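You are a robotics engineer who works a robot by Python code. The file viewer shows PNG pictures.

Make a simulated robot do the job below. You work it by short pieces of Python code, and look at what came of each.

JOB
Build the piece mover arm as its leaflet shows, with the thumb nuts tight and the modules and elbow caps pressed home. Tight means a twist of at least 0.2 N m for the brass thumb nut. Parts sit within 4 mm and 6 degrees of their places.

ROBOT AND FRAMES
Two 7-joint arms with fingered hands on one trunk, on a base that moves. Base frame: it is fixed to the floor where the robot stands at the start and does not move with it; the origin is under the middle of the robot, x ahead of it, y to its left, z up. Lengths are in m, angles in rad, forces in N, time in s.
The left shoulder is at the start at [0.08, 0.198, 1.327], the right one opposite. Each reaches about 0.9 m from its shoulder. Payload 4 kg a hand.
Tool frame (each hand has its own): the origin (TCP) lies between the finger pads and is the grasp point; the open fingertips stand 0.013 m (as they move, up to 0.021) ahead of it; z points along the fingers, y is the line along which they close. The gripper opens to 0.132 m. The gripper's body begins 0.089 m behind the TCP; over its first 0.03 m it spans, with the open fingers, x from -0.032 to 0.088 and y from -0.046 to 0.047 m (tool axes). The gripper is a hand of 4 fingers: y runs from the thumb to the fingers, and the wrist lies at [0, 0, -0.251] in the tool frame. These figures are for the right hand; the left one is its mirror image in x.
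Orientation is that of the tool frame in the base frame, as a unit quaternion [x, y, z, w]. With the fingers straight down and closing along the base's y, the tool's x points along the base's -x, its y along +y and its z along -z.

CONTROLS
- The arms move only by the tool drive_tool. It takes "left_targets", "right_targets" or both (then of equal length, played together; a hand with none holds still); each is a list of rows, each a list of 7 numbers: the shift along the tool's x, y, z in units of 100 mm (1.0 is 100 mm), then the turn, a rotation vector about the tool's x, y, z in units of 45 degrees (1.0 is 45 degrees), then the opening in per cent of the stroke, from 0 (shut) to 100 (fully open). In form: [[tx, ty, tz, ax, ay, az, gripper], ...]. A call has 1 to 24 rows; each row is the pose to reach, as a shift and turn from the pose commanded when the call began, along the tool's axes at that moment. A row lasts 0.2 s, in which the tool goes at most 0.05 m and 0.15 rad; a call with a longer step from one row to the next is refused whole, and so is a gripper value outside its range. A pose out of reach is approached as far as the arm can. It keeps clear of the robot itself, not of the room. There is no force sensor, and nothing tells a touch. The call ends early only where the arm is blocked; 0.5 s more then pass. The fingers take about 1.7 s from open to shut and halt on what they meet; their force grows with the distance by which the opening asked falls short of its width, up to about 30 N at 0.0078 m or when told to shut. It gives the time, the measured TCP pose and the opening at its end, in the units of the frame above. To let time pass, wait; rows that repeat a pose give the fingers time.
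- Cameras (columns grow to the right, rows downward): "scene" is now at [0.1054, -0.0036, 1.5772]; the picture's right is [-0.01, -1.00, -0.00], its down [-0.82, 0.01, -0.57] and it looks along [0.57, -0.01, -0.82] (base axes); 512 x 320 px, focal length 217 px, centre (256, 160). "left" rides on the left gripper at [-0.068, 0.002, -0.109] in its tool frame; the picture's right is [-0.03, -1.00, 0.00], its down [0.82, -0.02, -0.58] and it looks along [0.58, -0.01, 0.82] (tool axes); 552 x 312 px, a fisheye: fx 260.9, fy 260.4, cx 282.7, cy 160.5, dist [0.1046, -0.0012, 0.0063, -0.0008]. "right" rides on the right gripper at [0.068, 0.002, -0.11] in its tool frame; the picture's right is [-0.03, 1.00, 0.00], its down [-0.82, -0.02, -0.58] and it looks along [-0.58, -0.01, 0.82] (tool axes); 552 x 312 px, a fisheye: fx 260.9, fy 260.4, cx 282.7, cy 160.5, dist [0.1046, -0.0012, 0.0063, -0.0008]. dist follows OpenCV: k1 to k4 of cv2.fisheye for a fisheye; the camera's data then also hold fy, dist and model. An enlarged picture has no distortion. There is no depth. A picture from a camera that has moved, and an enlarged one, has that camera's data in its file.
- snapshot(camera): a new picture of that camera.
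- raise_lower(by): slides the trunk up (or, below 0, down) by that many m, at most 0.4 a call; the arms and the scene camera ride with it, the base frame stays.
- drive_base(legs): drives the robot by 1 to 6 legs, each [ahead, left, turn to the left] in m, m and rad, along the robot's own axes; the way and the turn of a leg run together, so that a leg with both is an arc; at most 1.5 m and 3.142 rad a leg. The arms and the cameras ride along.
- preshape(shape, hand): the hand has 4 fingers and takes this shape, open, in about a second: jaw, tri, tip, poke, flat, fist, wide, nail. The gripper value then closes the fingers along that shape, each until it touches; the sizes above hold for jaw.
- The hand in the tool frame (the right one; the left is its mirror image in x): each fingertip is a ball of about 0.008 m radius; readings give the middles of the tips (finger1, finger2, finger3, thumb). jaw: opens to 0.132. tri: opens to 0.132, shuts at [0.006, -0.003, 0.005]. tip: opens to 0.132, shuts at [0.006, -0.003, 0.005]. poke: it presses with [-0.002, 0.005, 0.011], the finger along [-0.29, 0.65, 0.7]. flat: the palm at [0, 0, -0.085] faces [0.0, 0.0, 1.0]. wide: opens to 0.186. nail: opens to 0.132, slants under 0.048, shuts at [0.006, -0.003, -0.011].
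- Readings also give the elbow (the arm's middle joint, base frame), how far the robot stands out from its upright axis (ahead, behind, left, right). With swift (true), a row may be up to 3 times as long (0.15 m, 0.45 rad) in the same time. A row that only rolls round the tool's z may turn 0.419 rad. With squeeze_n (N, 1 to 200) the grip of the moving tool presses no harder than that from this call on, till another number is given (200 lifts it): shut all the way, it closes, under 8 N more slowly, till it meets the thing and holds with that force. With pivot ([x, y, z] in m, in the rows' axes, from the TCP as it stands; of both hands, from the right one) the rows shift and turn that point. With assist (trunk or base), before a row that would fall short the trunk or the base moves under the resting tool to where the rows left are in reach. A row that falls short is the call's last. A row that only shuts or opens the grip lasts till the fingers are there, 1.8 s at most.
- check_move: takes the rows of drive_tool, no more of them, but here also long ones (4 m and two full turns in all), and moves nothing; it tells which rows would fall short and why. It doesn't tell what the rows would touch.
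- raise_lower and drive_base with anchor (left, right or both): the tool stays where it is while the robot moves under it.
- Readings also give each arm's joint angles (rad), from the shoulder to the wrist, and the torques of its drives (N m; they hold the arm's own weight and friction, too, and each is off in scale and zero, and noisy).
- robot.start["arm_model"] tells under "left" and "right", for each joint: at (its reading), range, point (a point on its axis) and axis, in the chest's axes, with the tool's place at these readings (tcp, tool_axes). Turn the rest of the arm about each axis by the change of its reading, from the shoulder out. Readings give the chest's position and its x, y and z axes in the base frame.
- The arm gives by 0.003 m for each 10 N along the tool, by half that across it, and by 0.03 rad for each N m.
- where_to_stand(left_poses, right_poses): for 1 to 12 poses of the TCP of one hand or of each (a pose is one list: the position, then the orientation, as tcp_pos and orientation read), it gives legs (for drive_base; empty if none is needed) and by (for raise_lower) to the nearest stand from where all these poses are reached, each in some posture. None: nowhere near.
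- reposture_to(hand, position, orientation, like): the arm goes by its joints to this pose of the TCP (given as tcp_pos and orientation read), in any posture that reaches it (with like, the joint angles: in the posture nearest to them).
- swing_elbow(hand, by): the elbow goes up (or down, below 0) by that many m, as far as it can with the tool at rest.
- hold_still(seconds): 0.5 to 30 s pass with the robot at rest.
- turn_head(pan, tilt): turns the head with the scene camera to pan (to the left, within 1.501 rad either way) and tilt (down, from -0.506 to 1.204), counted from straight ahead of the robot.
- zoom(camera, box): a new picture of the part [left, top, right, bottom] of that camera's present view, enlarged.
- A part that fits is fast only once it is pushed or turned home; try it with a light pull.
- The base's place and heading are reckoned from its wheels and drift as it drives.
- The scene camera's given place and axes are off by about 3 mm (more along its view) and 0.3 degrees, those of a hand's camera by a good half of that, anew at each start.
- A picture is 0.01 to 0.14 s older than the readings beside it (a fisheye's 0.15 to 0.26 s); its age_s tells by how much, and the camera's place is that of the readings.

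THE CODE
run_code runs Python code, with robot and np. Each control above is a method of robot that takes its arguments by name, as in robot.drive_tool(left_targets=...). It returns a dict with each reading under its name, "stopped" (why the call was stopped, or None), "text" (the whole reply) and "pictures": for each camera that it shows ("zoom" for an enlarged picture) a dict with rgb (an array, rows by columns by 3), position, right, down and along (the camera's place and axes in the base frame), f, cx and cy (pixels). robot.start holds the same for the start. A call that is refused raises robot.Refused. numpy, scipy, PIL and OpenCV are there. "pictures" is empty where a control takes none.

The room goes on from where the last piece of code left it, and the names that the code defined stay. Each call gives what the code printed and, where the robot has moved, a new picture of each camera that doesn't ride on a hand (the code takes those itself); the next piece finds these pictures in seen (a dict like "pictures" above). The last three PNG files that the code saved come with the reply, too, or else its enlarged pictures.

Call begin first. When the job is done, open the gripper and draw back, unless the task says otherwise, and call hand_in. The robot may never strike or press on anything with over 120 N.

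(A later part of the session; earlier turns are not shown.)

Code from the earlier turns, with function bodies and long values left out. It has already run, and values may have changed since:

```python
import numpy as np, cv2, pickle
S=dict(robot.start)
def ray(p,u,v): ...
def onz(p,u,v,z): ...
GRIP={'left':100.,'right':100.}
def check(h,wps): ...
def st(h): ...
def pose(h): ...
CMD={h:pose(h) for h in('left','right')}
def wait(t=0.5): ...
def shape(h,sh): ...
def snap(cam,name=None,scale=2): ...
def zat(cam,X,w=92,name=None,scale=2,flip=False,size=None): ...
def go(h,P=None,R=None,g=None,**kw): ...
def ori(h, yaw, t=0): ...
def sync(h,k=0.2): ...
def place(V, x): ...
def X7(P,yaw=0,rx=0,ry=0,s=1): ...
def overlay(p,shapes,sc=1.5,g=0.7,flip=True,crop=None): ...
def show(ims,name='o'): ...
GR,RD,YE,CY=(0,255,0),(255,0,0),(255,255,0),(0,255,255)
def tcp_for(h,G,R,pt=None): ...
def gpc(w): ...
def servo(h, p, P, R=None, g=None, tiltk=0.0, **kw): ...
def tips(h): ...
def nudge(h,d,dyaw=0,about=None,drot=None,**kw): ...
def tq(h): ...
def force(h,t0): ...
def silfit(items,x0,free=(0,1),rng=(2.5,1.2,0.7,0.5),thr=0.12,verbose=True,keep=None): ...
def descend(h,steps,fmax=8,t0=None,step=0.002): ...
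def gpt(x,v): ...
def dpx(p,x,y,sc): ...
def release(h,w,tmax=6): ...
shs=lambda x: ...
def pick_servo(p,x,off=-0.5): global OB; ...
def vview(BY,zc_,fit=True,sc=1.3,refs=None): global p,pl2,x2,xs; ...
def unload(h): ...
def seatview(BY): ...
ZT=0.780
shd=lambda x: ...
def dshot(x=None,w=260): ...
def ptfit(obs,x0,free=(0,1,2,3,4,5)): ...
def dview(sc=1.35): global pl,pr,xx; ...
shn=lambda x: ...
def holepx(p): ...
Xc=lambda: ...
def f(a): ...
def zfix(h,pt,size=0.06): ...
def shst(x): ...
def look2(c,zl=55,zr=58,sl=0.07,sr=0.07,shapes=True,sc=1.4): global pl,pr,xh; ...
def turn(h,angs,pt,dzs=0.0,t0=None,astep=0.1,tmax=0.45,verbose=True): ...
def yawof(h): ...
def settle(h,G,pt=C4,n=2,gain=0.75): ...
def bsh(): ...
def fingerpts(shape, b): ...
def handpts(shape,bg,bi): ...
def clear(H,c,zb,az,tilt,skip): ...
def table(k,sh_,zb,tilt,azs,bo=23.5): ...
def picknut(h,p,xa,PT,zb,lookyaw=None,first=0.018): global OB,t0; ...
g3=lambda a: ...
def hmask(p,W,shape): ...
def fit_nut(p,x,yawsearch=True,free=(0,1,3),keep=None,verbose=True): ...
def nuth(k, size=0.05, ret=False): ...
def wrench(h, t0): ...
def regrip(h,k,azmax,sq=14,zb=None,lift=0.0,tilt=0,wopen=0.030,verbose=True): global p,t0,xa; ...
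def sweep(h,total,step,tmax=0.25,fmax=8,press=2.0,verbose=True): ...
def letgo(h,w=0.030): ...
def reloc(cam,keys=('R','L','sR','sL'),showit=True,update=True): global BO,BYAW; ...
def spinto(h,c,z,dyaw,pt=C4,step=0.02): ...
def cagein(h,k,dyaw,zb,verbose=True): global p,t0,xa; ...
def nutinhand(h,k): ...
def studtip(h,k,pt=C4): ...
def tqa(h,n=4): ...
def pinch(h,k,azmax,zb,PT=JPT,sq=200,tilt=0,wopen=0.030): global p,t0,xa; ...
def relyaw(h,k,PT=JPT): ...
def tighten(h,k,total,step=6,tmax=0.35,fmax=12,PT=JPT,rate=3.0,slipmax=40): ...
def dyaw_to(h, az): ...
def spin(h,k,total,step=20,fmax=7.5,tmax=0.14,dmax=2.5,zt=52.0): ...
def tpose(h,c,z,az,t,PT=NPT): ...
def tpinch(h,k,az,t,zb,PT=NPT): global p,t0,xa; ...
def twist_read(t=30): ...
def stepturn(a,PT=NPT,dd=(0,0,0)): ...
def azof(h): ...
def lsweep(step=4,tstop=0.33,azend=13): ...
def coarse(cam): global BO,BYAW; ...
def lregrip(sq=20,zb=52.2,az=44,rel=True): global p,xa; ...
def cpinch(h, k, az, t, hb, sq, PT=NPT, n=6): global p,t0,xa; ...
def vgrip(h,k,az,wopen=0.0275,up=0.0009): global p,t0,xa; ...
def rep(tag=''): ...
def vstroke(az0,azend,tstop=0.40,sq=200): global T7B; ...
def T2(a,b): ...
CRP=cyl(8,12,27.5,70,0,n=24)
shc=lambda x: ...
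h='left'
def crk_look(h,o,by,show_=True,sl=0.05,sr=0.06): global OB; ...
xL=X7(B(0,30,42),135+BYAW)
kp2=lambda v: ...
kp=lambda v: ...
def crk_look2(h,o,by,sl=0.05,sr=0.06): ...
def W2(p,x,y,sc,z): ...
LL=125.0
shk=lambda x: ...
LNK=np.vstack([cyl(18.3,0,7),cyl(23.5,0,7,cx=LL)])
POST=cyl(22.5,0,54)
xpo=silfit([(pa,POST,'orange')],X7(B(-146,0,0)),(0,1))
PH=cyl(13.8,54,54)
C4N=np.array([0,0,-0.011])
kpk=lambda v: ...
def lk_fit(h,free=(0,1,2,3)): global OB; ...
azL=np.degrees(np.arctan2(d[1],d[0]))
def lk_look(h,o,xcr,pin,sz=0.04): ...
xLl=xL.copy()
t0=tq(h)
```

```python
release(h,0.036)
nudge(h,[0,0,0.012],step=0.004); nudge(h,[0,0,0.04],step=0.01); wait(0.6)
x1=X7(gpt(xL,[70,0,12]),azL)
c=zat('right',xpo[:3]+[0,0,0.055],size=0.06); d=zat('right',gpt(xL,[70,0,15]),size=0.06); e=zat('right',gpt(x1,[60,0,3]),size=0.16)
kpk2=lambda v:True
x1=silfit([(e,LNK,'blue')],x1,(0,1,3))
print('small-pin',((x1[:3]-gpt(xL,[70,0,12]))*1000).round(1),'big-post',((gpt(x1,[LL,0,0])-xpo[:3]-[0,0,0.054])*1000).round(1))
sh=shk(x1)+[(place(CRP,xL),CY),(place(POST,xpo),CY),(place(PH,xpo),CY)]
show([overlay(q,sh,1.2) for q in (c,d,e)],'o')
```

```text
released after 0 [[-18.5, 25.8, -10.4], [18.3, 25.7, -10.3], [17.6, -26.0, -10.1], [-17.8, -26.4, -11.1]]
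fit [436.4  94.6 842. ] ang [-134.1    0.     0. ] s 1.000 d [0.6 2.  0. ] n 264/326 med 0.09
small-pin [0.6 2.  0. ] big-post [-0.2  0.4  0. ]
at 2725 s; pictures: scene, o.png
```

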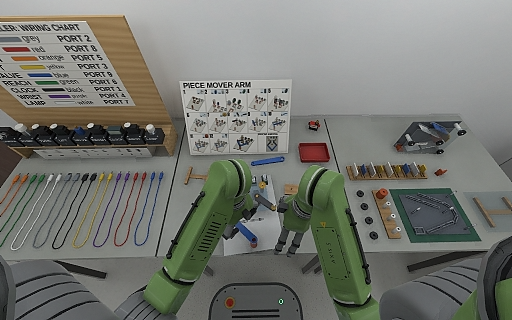

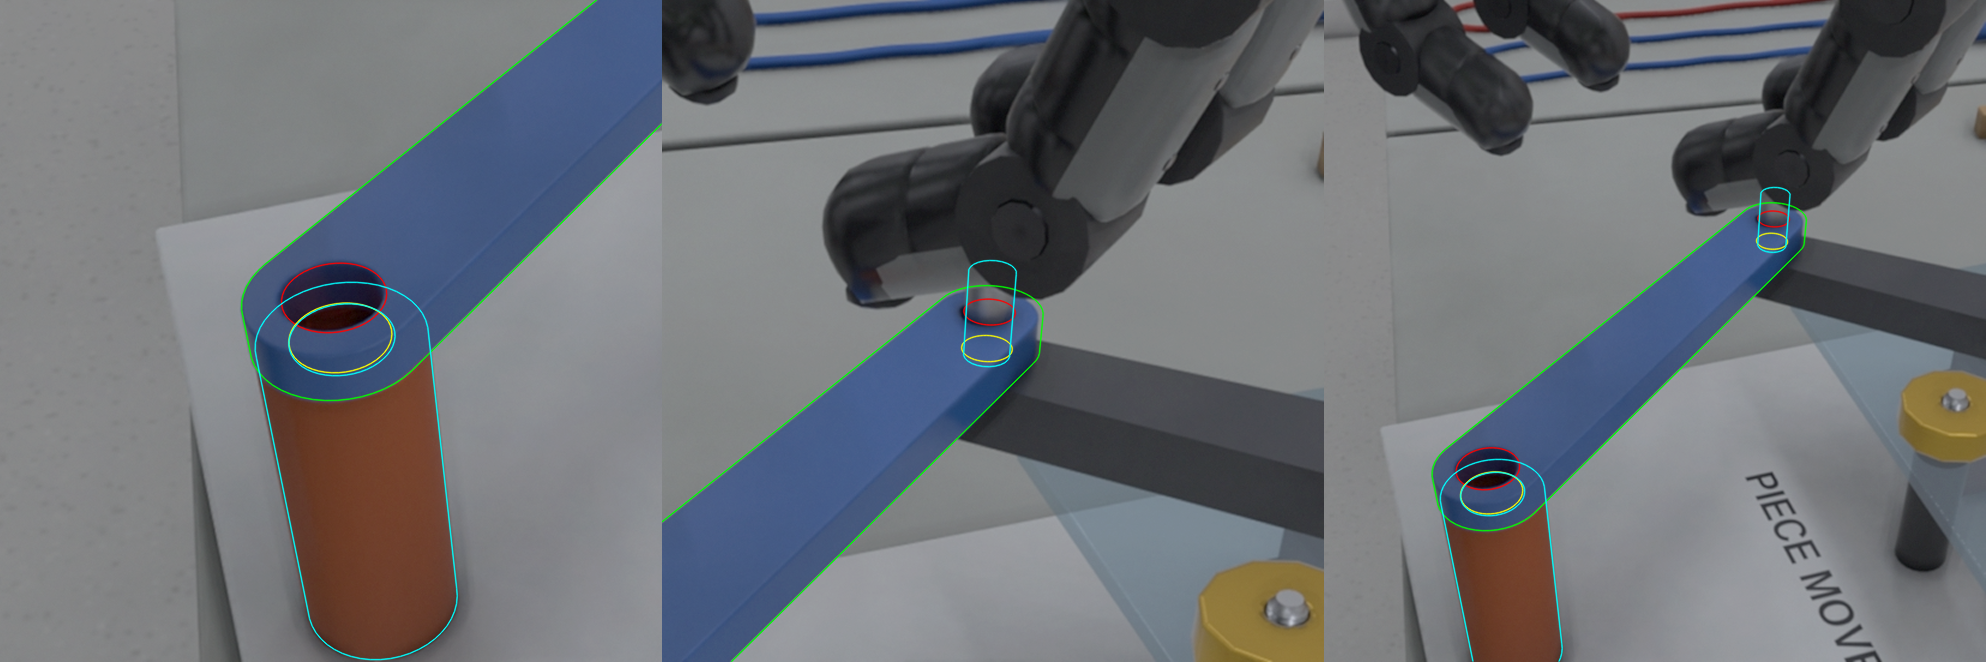

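```python
go('left',[CMD['left'][0][0],CMD['left'][0][1],0.95],step=0.02); go('left',[0.42,0.22,0.95],ori('left',-90,0),step=0.03)
h='right'
go(h,[0.40,-0.12,0.96],step=0.03)
Rr=ori(h,0,10)
print(check(h,[([0.5,-0.1,0.96],ori(h,40,10)),([0.60,-0.07,0.93],Rr)]))
go(h,[0.5,-0.1,0.96],ori(h,40,10),step=0.03); go(h,[0.60,-0.07,0.93],Rr,step=0.03); wait(0.6); st(h)
p=zat(h,[0.68,-0.06,ZT],size=0.30)
show(overlay(p,[],2),'o'); s=snap('scene','sc'); print(S.keys())
```

```text
f its own', '4.23 times; it has an f, cx and cy of its own', '4.19 times; it has an f, cx and cy of its own', '4.27 times; it has an f, cx and cy of its own', '4.26 times; it has an f, cx and cy of its own', '4.16 times; it has an f, cx and cy of its own', '4.08 times; it has an f, cx and cy of its own', '5.89 times; it has an f, cx and cy of its own', '5.90 times; it has an f, cx and cy of its own', '3.49 times; it has an f, cx and cy of its own', '3.69 times; it has an f, cx and cy of its own', '3.28 times; it has an f, cx and cy of its own', '2.82 times; it has an f, cx and cy of its own', '4.51 times; it has an f, cx and cy of its own', '4.47 times; it has an f, cx and cy of its own', '4.32 times; it has an f, cx and cy of its own', '5.88 times; it has an f, cx and cy of its own', '4.00 times; it has an f, cx and cy of its own', '4.04 times; it has an f, cx and cy of its own', '5.92 times; it has an f, cx and cy of its own', '5.93 times; it has an f, cx and cy of its own', '4.21 times; it has an f, cx and cy of its own', '3.54 times; it has an f, cx and cy of its own', '3.52 times; it has an f, cx and cy of its own', '5.66 times; it has an f, cx and cy of its own', '5.60 times; it has an f, cx and cy of its own', '3.38 times; it has an f, cx and cy of its own', '5.24 times; it has an f, cx and cy of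 its own', '5.87 times; it has an f, cx and cy of its own', '3.94 times; it has an f, cx and cy of its own', '4.18 times; it has an f, cx and cy of its own', '4.54 times; it has an f, cx and cy of its own', '4.01 times; it has an f, cx and cy of its own', '5.91 times; it has an f, cx and cy of its own', '5.21 times; it has an f, cx and cy of its own', '4.66 times; it has an f, cx and cy of its own', '4.65 times; it has an f, cx and cy of its own', '4.42 times; it has an f, cx and cy of its own', '4.11 times; it has an f, cx and cy of its own', '5.43 times; it has an f, cx and cy of its own', '4.49 times; it has an f, cx and cy of its own', '4.53 times; it has an f, cx and cy of its own', '5.65 times; it has an f, cx and cy of its own', '5.84 times; it has an f, cx and cy of its own', '4.31 times; it has an f, cx and cy of its own', '5.40 times; it has an f, cx and cy of its own', '5.85 times; it has an f, cx and cy of its own', '3.25 times; it has an f, cx and cy of its own', '4.44 times; it has an f, cx and cy of its own', '5.58 times; it has an f, cx and cy of its own', '4.82 times; it has an f, cx and cy of its own', '5.83 times; it has an f, cx and cy of its own', '5.34 times; it has an f, cx and cy of its own', '4.88 times; it has an f, cx and cy of its own', '4.52 times; it has an f, cx and cy of its own', '5.70 times; it has an f, cx and cy of its own', '5.71 times; it has an f, cx and cy of its own', '5.81 times; it has an f, cx and cy of its own', '4.25 times; it has an f, cx and cy of its own', '5.52 times; it has an f, cx and cy of its own', '5.55 times; it has an f, cx and cy of its own', '5.82 times; it has an f, cx and cy of its own', '5.54 times; it has an f, cx and cy of its own', '3.17 times; it has an f, cx and cy of its own', '2.32 times; it has an f,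 cx and cy of its own', '4.17 times; it has an f, cx and cy of its own', '3.24 times; it has an f, cx and cy of its own', '3.26 times; it has an f, cx and cy of its own', '3.86 times; it has an f, cx and cy of its own', '3.93 times; it has an f, cx and cy of its own', '3.59 times; it has an f, cx and cy of its own', '3.62 times; it has an f, cx and cy of its own', '3.92 times; it has an f, cx and cy of its own', '4.67 times; it has an f, cx and cy of its own', '4.89 times; it has an f, cx and cy of its own', '4.77 times; it has an f, cx and cy of its own', '4.45 times; it has an f, cx and cy of its own', '4.14 times; it has an f, cx and cy of its own', '1.80 times; it has an f, cx and cy of its own', '3.41 times; it has an f, cx and cy of its own', '3.96 times; it has an f, cx and cy of its own', '4.12 times; it has an f, cx and cy of its own', '5.77 times; it has an f, cx and cy of its own', '4.74 times; it has an f, cx and cy of its own', '2.30 times; it has an f, cx and cy of its own', '5.76 times; it has an f, cx and cy of its own', '3.76 times; it has an f, cx and cy of its own', '3.79 times; it has an f, cx and cy of its own', '3.00 times; it has an f, cx and cy of its own', '3.89 times; it has an f, cx and cy of its own', '3.83 times; it has an f, cx and cy of its own', '4.83 times; it has an f, cx and cy of its own', '5.26 times; it has an f, cx and cy of its own', '5.36 times; it has an f, cx and cy of its own', '3.84 times; it has an f, cx and cy of its own', '3.71 times; it has an f, cx and cy of its own', '5.48 times; it has an f, cx and cy of its own', '5.61 times; it has an f, cx and cy of its own', '3.72 times; it has an f, cx and cy of its own', '3.33 times; it has an f, cx and cy of its own', '3.27 times; it has an f, cx and cy of its own', '4.81 times;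 it has an f, cx and cy of its own', '4.29 times; it has an f, cx and cy of its own', '3.88 times; it has an f, cx and cy of its own', '3.68 times; it has an f, cx and cy of its own', '4.60 times; it has an f, cx and cy of its own', '5.79 times; it has an f, cx and cy of its own', '5.06 times; it has an f, cx and cy of its own', '5.12 times; it has an f, cx and cy of its own', '5.86 times; it has an f, cx and cy of its own', '4.58 times; it has an f, cx and cy of its own', '4.90 times; it has an f, cx and cy of its own', '5.73 times; it has an f, cx and cy of its own', '3.77 times; it has an f, cx and cy of its own', '2.98 times; it has an f, cx and cy of its own', '5.27 times; it has an f, cx and cy of its own', '5.22 times; it has an f, cx and cy of its own', '3.39 times; it has an f, cx and cy of its own', '3.11 times; it has an f, cx and cy of its own', '3.10 times; it has an f, cx and cy of its own', '1.83 times; it has an f, cx and cy of its own', '4.46 times; it has an f, cx and cy of its own', '3.43 times; it has an f, cx and cy of its own', '3.20 times; it has an f, cx and cy of its own', '3.14 times; it has an f, cx and cy of its own', '3.32 times; it has an f, cx and cy of its own', '3.12 times; it has an f, cx and cy of its own', '5.78 times; it has an f, cx and cy of its own', '5.29 times; it has an f, cx and cy of its own', '3.15 times; it has an f, cx and cy of its own', '3.36 times; it has an f, cx and cy of its own', '5.80 times; it has an f, cx and cy of its own', '5.64 times; it has an f, cx and cy of its own', '5.23 times; it has an f, cx and cy of its own', '5.31 times; it has an f, cx and cy of its own', '3.21 times; it has an f, cx and cy of its own', '3.73 times; it has an f, cx and cy of its own', '1.99 times; it has an f, cx and cy of its own',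 '2.60 times; it has an f, cx and cy of its own', '1.72 times; it has an f, cx and cy of its own', '1.71 times; it has an f, cx and cy of its own', '1.56 times; it has an f, cx and cy of its own', '5.69 times; it has an f, cx and cy of its own', '3.37 times; it has an f, cx and cy of its own', '3.99 times; it has an f, cx and cy of its own', '5.16 times; it has an f, cx and cy of its own', '4.06 times; it has an f, cx and cy of its own', '2.93 times; it has an f, cx and cy of its own', '2.99 times; it has an f, cx and cy of its own', '2.28 times; it has an f, cx and cy of its own', '2.31 times; it has an f, cx and cy of its own', '2.29 times; it has an f, cx and cy of its own', '2.86 times; it has an f, cx and cy of its own', '2.61 times; it has an f, cx and cy of its own', '2.40 times; it has an f, cx and cy of its own', '2.41 times; it has an f, cx and cy of its own', '4.99 times; it has an f, cx and cy of its own', '3.04 times; it has an f, cx and cy of its own', '5.75 times; it has an f, cx and cy of its own', '1.22 times; it has an f, cx and cy of its own', '1.07 times; it has an f, cx and cy of its own', '1.08 times; it has an f, cx and cy of its own', '1.06 times; it has an f, cx and cy of its own', '1.85 times; it has an f, cx and cy of its own'])
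at 2733 s; pictures: scene, o.png, sc.png
```

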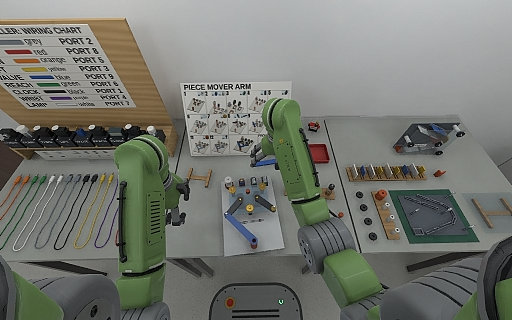

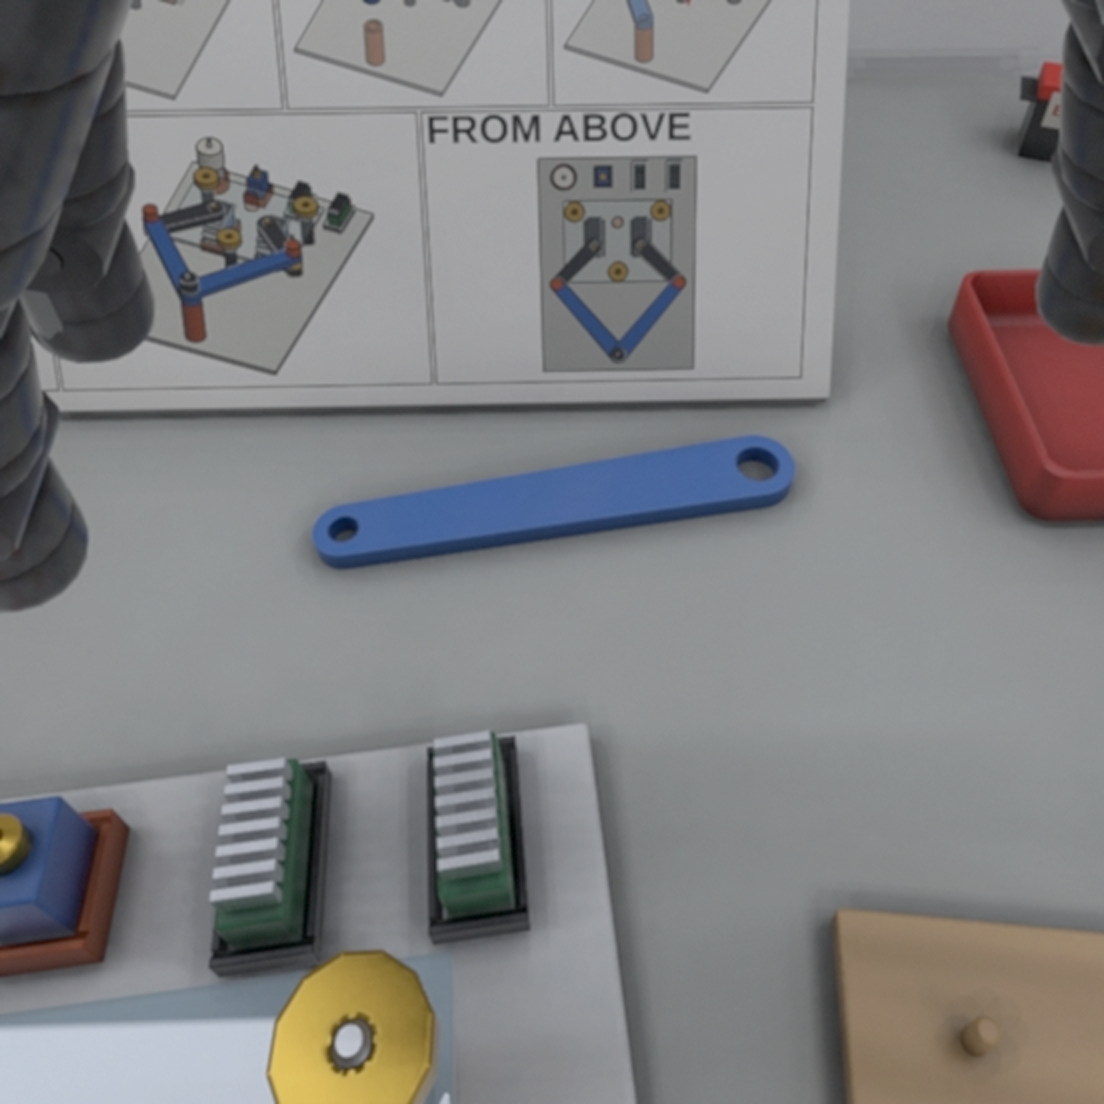

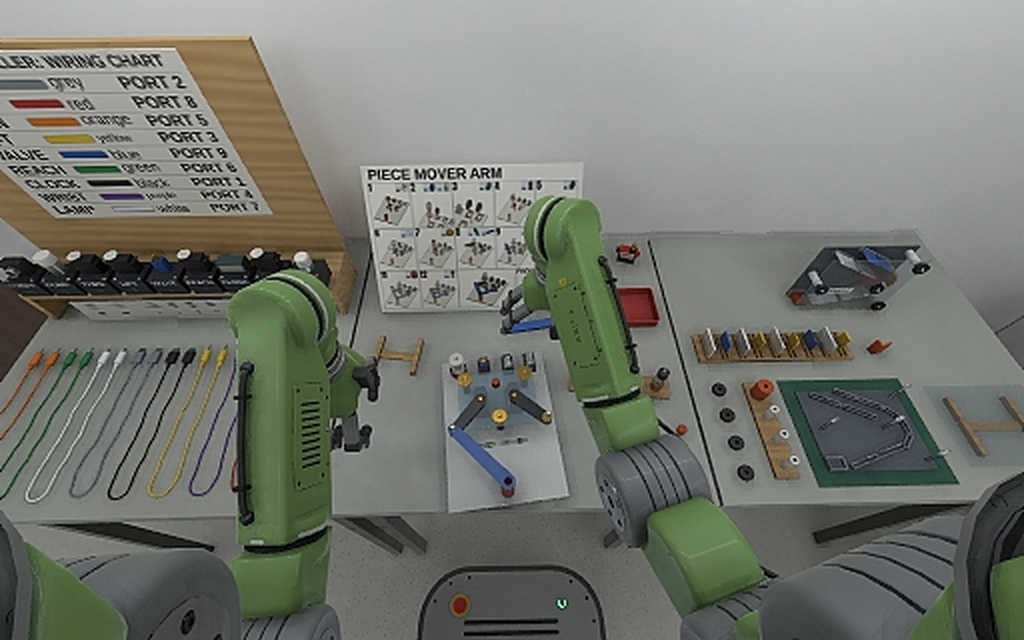

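```python
for k in [k for k in S if 'times;' in k]: del S[k]
st(h)
for nm,(x,y,z) in dict(small=(343,528,7),big=(757,463,7),leafR=(829,402,0),leafL=(60,416,0),boardBR=(587,724,8),boardB=(0,797,8),rackBL=(838,910,10),rackB=(1100,932,10),trayFL=(1040,518,0),trayBL=(968,272,20)).items():
    print(nm,W2(p,x,y,2,ZT+z/1000).round(1))
a_=W2(p,343,528,2,ZT+0.007)/1000; b_=W2(p,757,463,2,ZT+0.007)/1000
xk=X7([a_[0],a_[1],ZT],np.degrees(np.arctan2(*(b_-a_)[1::-1]))); xk=silfit([(p,LNK,'blue')],xk,(0,1,3))
# leaflet lean: the right edge as a line, seen from the hand and from the head
o1,d1=ray(*dpx(p,829,398,2)); o2,d2=ray(*dpx(p,849,0,2)); n1=np.cross(d1,d2)
o,d=ray(s,583/2,163/2); print('top right',(o+d*((o1-o)@n1)/(d@n1)))
o,d=ray(s,361/2,165/2); o2,d2=ray(s,583/2,163/2); print(onz(s,381/2,311/2,ZT))
for z in (0.9,0.95,1.0,1.05): print(z,onz(s,361/2,165/2,z),onz(s,583/2,163/2,z))
print(S['chest_pos'] if 'chest_pos' in S else [k for k in S if 'chest' in k])
```

```text
right t=2733.1 [ 0.5996 -0.0696  0.9301] z [ 0.1743  0.0015 -0.9847] yaw 0.2 w 0.1321 q [-0.295 -0.045  0.97   1.157  2.126  2.468  0.878]
small [675.6   3.3 787. ]
big [ 696.7 -120.4  787. ]
leafR [ 727.2 -149.7  780. ]
leafL [726.5 106.7 780. ]
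boardBR [616.  -66.9 788. ]
boardB [601.6  71.  788. ]
rackBL [ 573.5 -120.4  790. ]
rackB [ 568.3 -175.2  790. ]
trayFL [ 679.5 -204.4  780. ]
trayBL [ 769.6 -203.8  800. ]
fit [675.3   2.9 780. ] ang [-80.3   0.    0. ] s 1.000 d [-0.3 -0.4  0. ] n 402/411 med 0.10
top right [ 0.8384 -0.1355  1.0748]
[0.7324 0.2807 0.78  ]
0.9 [1.0862 0.3554 0.9   ] [ 1.0861 -0.1861  0.9   ]
0.95 [1.0153 0.3282 0.95  ] [ 1.0153 -0.1716  0.95  ]
1.0 [0.9444 0.301  1.    ] [ 0.9444 -0.1571  1.    ]
1.05 [0.8736 0.2738 1.05  ] [ 0.8735 -0.1426  1.05  ]
['chest position', 'chest axes']
at 2733 s; pictures: none, as the robot has not moved
```

```python
print(S['chest position'])
print([ (j['range']) for j in robot.start['arm_model']['right']['joints']] if 'joints' in robot.start['arm_model']['right'] else robot.start['arm_model']['right'].keys())
go(h,[0.58,-0.10,0.95],step=0.02)
shape(h,'poke'); wait(1.0); print(tips(h),S[h+'_grip_width'],GRIP[h])
q=snap(h); show(overlay(q,[],2),'o')
for t in (0,10,20):
    R=ori(h,0,t); print(t,check(h,[(tcp_for(h,[0.696,-0.12,ZT+0.011],R,[0,0,0.005]),R)])[:200])
R=ori(h,-92,0); print(check(h,[([0.635,-0.15,0.777],R)])[:300])
```

```text
[0.2473, -0.0625, 1.2989]
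dict_keys(['at', 'range', 'point', 'axis', 'slides', 'tcp', 'tool_axes'])
[[18.0, 11.3, -33.2], [-18.1, 11.1, -32.7], [-17.0, -12.1, -33.7], [0.3, -0.8, 5.5]] 0.0 100.0
0 every row is in reach
right fingertips at the last pose, as now bent (base frame): [[0.873, -0.056, 0.829], [0.908, -0.049, 0.829], [0.912, -0.071, 0.829], [0.893, -0.064, 0.79]]
10 every row is in reach
right fingertips at the last pose, as now bent (base frame): [[0.867, -0.057, 0.825], [0.902, -0.051, 0.831], [0.906, -0.072, 0.831], [0.893, -0.064, 0.79]]
20 every row is in reach
right fingertips at the last pose, as now bent (base frame): [[0.861, -0.058, 0.82], [0.894, -0.052, 0.833], [0.899, -0.074, 0.833], [0.893, -0.064, 0.79]]
every row is in reach
right fingertips at the last pose, as now bent (base frame): [[0.847, -0.085, 0.81], [0.852, -0.121, 0.81], [0.83, -0.124, 0.81], [0.839, -0.104, 0.771]]
at 2737 s; pictures: scene, o.png
```

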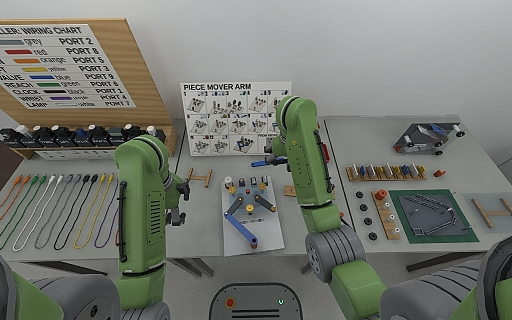

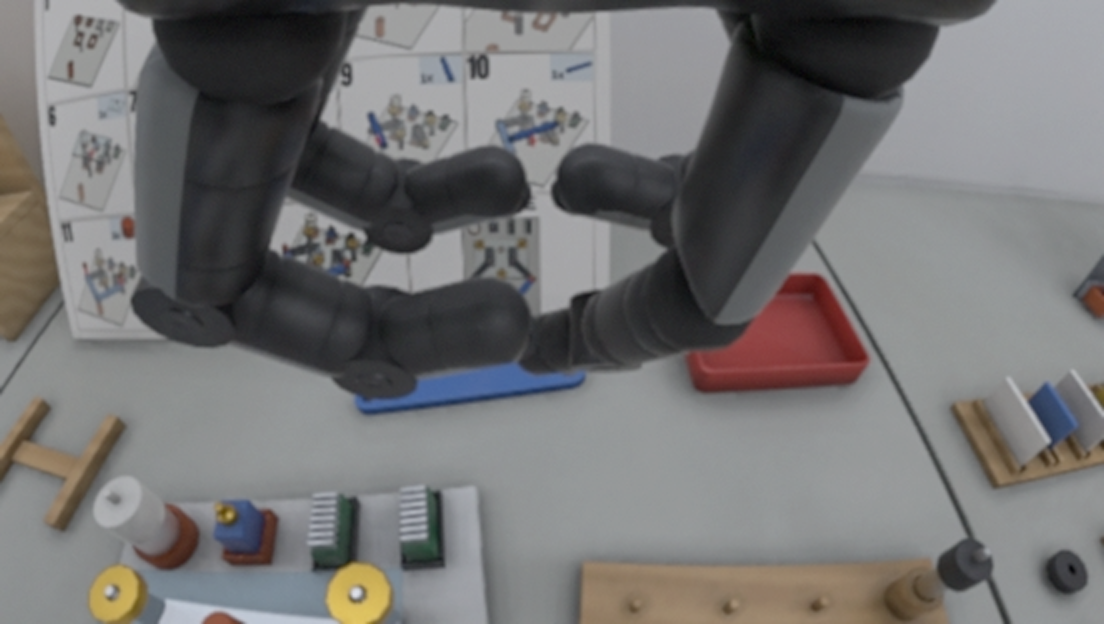

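```python
PK=np.array([0.0003,-0.0008,0.0055]); Rp=ori(h,0,15)
H2=gpt(xk,[LL,0,7]); print(H2)
P=tcp_for(h,H2+[0,0,0.0045],Rp,PK)
go(h,P+[-0.015,0,0.08],Rp,step=0.025); wait(); sync(h,0.4); go(h,P+[0,0,0.022],Rp,step=0.01); wait(0.6); st(h)
p=zat(h,gpt(xk,[90,0,5]),size=0.16); y=silfit([(p,LNK,'blue')],xk,(0,1,3))
ball=p['P']+p['R'].apply(PK); print('ball',ball*1000,'hole',gpt(y,[LL,0,7])*1000)
q=zat('scene',H2,size=0.2)
show([overlay(p,shk(y),1.5),overlay(q,[],2,flip=False)],'o')
```

```text
[ 0.6964 -0.1203  0.787 ]
right t=2741.2 [ 0.6959 -0.1208  0.8198] z [ 0.2587 -0.0035 -0.966 ] yaw -0.2 w 0.0 q [-0.152  0.284  0.471  1.002  2.529  1.813  1.155]
fit [674.8   3.5 780. ] ang [-80.2   0.    0. ] s 1.000 d [-0.5  0.6  0. ] n 421/483 med 0.11
ball [ 697.3689 -121.5149  813.6388] hole [ 696.0416 -119.688   787.    ]
at 2741 s; pictures: scene, o.png
```

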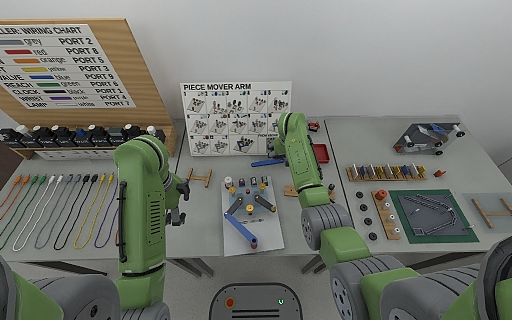

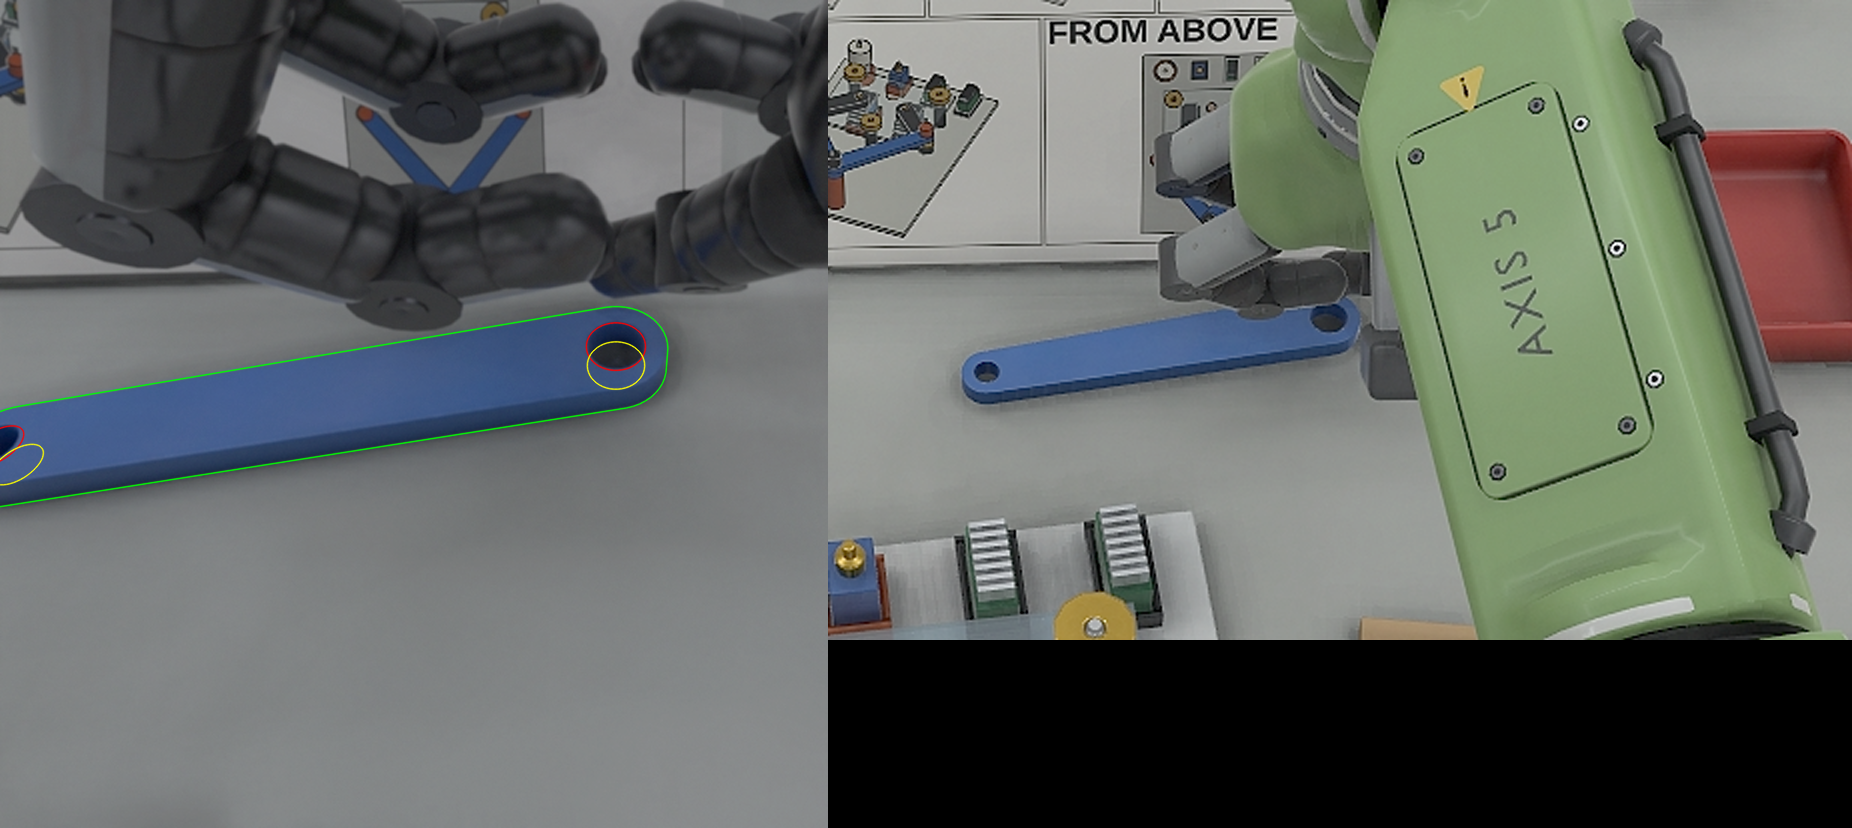

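```python
xk=y; e=gpt(xk,[LL,0,7])-ball
nudge(h,[e[0],e[1]*0.8,-0.014],step=0.005); wait(); t0=tq(h)
descend(h,[-0.003,-0.002,-0.001,-0.001,-0.001,-0.001,-0.001],fmax=1.2,t0=t0)
p=zat(h,gpt(xk,[115,0,5]),size=0.08); ball=p['P']+p['R'].apply(PK); print('ball',ball*1000)
show([overlay(p,shk(xk),1.5)],'o')
```

```text
z 13.4 lag [-1.1 -3.  -0.5] F [-0.3 -0.   0.4]
z 12.8 lag [ 0.  -2.7  0.9] F [-0.1  0.  -0.2]
z 10.7 lag [ 0.4 -1.8 -0.2] F [-0.6 -0.5  0.4]
z 11.0 lag [ 0.1 -1.5  1.1] F [ 0.   0.1 -1.3]
ball [ 695.1945 -119.8002  793.0975]
at 2747 s; pictures: scene, o.png
```

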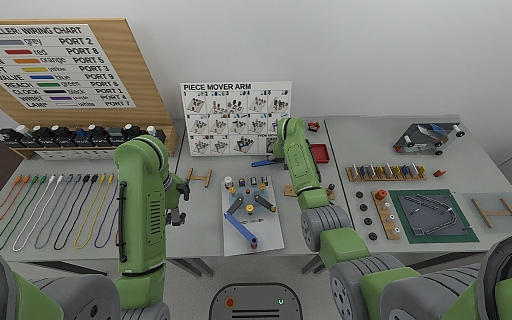

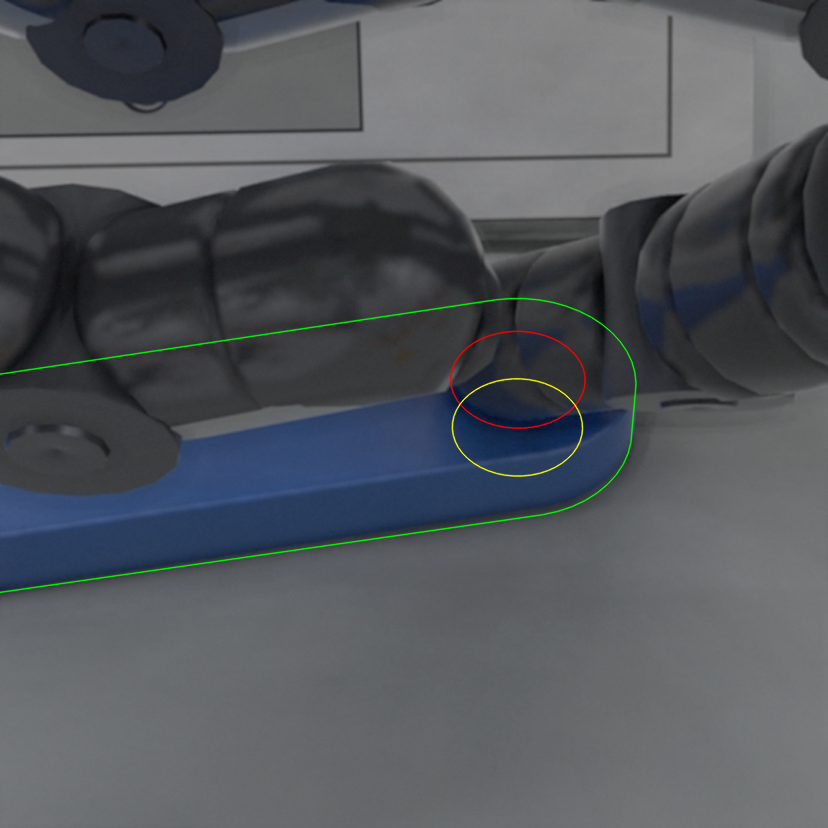

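```python
nudge(h,[0,0,-0.0005]); nudge(h,[-0.026,-0.014,0],step=0.004); wait(0.6); print(force(h,t0)); st(h)
p=zat(h,gpt(xk,[70,-15,5]),size=0.2); ball=p['P']+p['R'].apply(PK); print('ball',ball*1000)
show([overlay(p,shk(xk),1.5)],'o')
```

```text
[-1.218  -1.1468 -2.7362]
right t=2750.3 [ 0.6675 -0.1332  0.7985] z [ 0.2566 -0.0053 -0.9665] yaw -0.2 w 0.0 q [-0.134  0.168  0.49   1.094  2.539  1.801  1.143]
ball [ 669.3132 -133.6699  792.4663]
at 2750 s; pictures: scene, o.png
```

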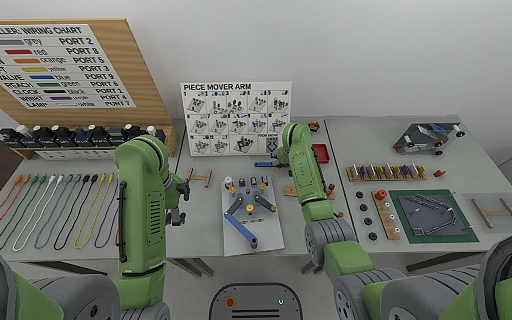

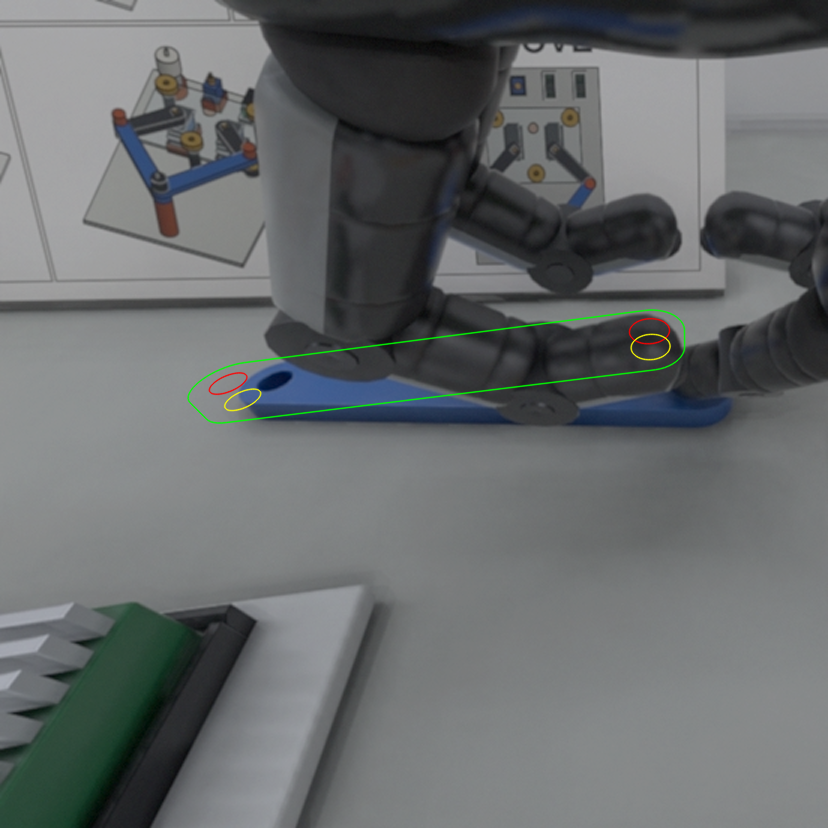

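```python
nudge(h,[-0.036,-0.026,0],step=0.005); wait(0.5); print(force(h,t0)); st(h)
nudge(h,[-0.008,-0.042,0],step=0.005); wait(0.5); print(force(h,t0)); st(h)
ball=pose(h)[0]+pose(h)[1].apply(PK)
nudge(h,[0,0,0.008],step=0.003); nudge(h,[0,0.03,0.07],step=0.015); wait(0.6)
p=zat(h,[0.64,-0.14,ZT],size=0.25); print(ball)
show([overlay(p,[],2)],'o')
```

```text
[-0.9573 -0.6596 -2.9531]
right t=2752.9 [ 0.6324 -0.1594  0.7981] z [ 0.2566 -0.0053 -0.9665] yaw -0.2 w 0.0 q [-0.086  0.009  0.557  1.23   2.522  1.864  1.065]
[-1.0595 -1.1912 -4.0075]
right t=2755.6 [ 0.6246 -0.2013  0.7987] z [ 0.2585 -0.0055 -0.966 ] yaw -0.2 w 0.0 q [ 0.014 -0.03   0.572  1.26   2.545  1.869  0.963]
[ 0.6257 -0.2022  0.7933]
at 2759 s; pictures: scene, o.png
```

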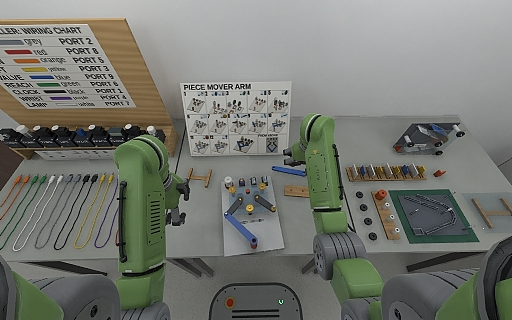

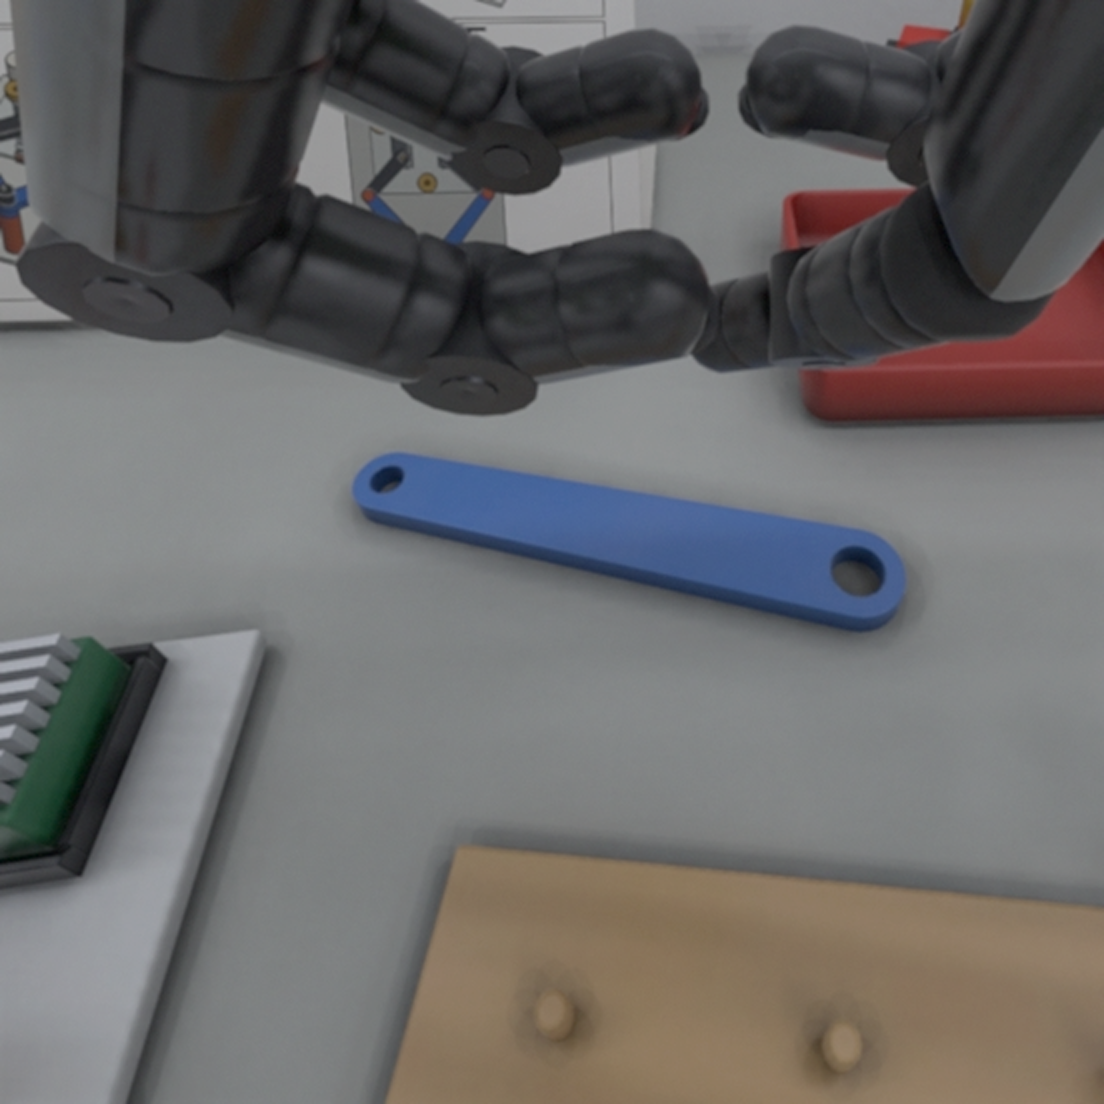

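```python
a_=W2(p,387,479,2,ZT+0.007)/1000; b_=W2(p,858,571,2,ZT+0.007)/1000
xk=X7([a_[0],a_[1],ZT],np.degrees(np.arctan2(*(b_-a_)[1::-1]))); xk=silfit([(p,LNK,'blue')],xk,(0,1,3))
for lx in (44,80):
    print(lx,[ (gpt(xk,[lx,ly,0])*1000).round()[:2].tolist() for ly in (-65,-52,52,65)])
print(robot.start['arm_model']['right']['range'])
R=ori(h,xk[3],0); P=tcp_for(h,gpt(xk,[62,0,7.4]),R,C4N); print(P)
print(check(h,[([0.62,-0.15,0.90],ori(h,-50,0)),(P+[0,0,0.08],R),(P,R)]))
```

```text
fit [656.  -82.1 780. ] ang [-103.7    0.     0. ] s 1.000 d [-0.  -0.1  0. ] n 410/419 med 0.04
44 [[582.0, -110.0], [595.0, -113.0], [696.0, -137.0], [709.0, -140.0]]
80 [[574.0, -145.0], [587.0, -148.0], [688.0, -172.0], [700.0, -175.0]]
[[-1.8675, 1.8675], [-1.15192, 2.16421], [-0.45379, 1.65806], [0.03491, 2.56563], [-2.86234, 2.86234], [-2.86234, 2.86234], [-3.00197, 3.00197]]
[ 0.6413 -0.1424  0.7764]
every row is in reach
right fingertips at the last pose, as now bent (base frame): [[0.853, -0.076, 0.81], [0.852, -0.112, 0.81], [0.83, -0.111, 0.81], [0.842, -0.094, 0.772]]
at 2759 s; pictures: scene
```

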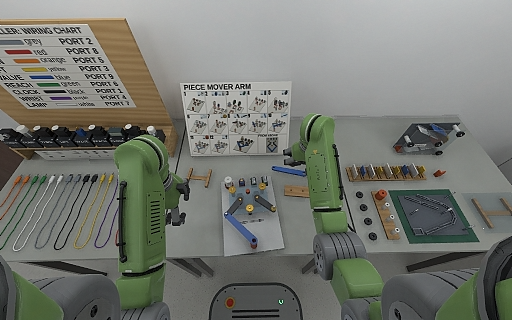

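```python
go(h,[0.60,-0.15,0.93],ori(h,0,5),step=0.02)
shape(h,'nail'); go(h,g=gpc(0.034)); wait(2.0); print(tips(h))
go(h,[0.62,-0.15,0.90],ori(h,-50,0),step=0.02); go(h,P+[0,0,0.07],R,step=0.02); wait(); sync(h,0.4); go(h,P+[0,0,0.04],R,step=0.01); wait(0.6); st(h)
gl=[62,0,7.4]
p=zat(h,gpt(xk,[55,0,5]),size=0.19); xk=silfit([(p,LNK,'blue')],xk,(0,1,3),keep=kpk); R=ori(h,xk[3],0)
servo(h,p,tcp_for(h,gpt(xk,gl)+[0,0,0.014],R,C4N),R,step=0.008); wait(0.6)
p=zat(h,gpt(xk,[55,0,5]),size=0.19); xk=silfit([(p,LNK,'blue')],xk,(0,1,3),keep=kpk)
e=tcp_for(h,gpt(xk,gl),R,C4N)-p['P']; print('err',(e*1000).round(1)); st(h)
q=snap(h)
show([overlay(p,shk(xk),1.5),overlay(q,[],2)],'o')
```

```text
[[17.8, 24.5, -11.1], [-18.9, 24.8, -10.9], [-18.8, -25.7, -11.3], [17.7, -25.0, -10.3]]
right t=2771.6 [ 0.6418 -0.1438  0.8155] z [ 0.0006  0.0028 -1.    ] yaw -103.7 w 0.0337 q [-0.101  0.428  0.194  1.185  2.327  2.265  2.663]
fit [655.6 -82.6 780. ] ang [-103.7    0.     0. ] s 1.000 d [-0.4 -0.5  0. ] n 192/192 med 0.07
fit [656.1 -82.4 780. ] ang [-103.6    0.     0. ] s 1.000 d [0.5 0.3 0. ] n 190/190 med 0.09
err [  0.1   0.8 -15.2]
right t=2773.2 [ 0.6398 -0.1436  0.7917] z [ 0.0012  0.0055 -1.    ] yaw -103.7 w 0.0337 q [-0.099  0.44   0.141  1.157  2.395  2.157  2.73 ]
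at 2773 s; pictures: scene, o.png
```

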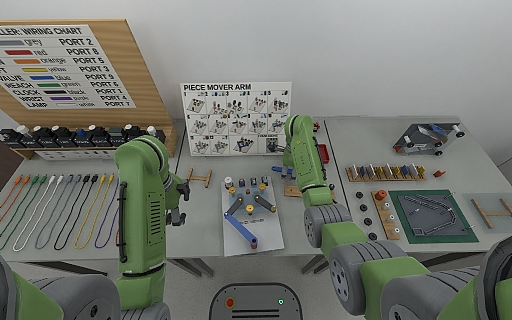

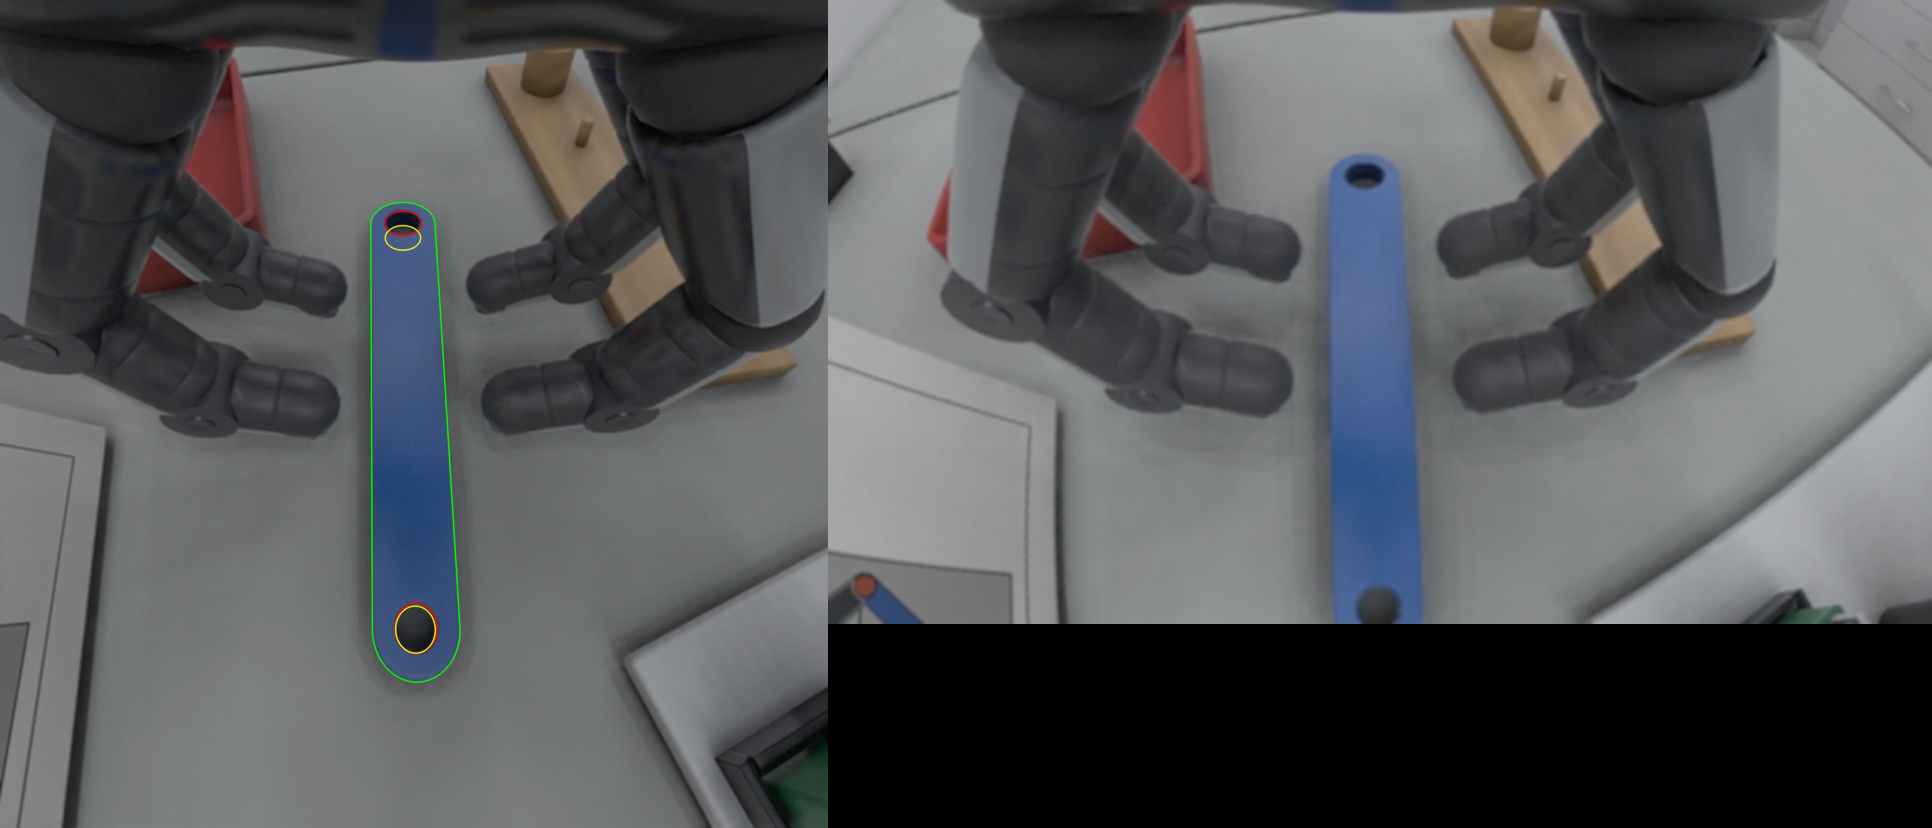

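```python
nudge(h,[0.7*e[0],0.7*e[1],e[2]+0.005],step=0.004); wait(); t0=tq(h)
descend(h,[-0.002,-0.001,-0.001,-0.0007,-0.0007,-0.0007,-0.0007,-0.0007],fmax=3.5,t0=t0)
p=zat(h,gpt(xk,[55,0,5]),size=0.19); xk=silfit([(p,LNK,'blue')],xk,(0,1,3),keep=kpk)
e=tcp_for(h,gpt(xk,gl),R,C4N)-p['P']; print('err',(e*1000).round(1))
show([overlay(p,shk(xk),1.5)],'o'); st(h); print(tips(h))
```

```text
z -10.0 lag [-0.1 -0.1 -1.3] F [-0.2 -0.1  0.3]
z -10.0 lag [-0.1 -0.1 -0.3] F [-0.  -0.   0.1]
z -10.1 lag [ 0.6 -0.6  0.6] F [-0.2 -0.3 -1.3]
z -10.0 lag [ 0.8 -0.5  1.4] F [-0.   0.1 -2.2]
z -10.1 lag [ 0.8 -0.5  2. ] F [ 0.7  0.9 -3.6]
fit [655.8 -82.4 780. ] ang [-103.6    0.     0. ] s 1.000 d [-0.3  0.   0. ] n 187/190 med 0.05
err [-0.1 -0.7 -0.4]
right t=2779.8 [ 0.6415 -0.1419  0.7779] z [ 0.0017  0.0011 -1.    ] yaw -103.7 w 0.0342 q [-0.105  0.456  0.11   1.129  2.435  2.086  2.775]
[[17.8, 24.5, -11.1], [-18.9, 24.8, -10.9], [-18.8, -25.7, -11.3], [17.9, -24.6, -10.9]]
at 2780 s; pictures: scene, o.png
```

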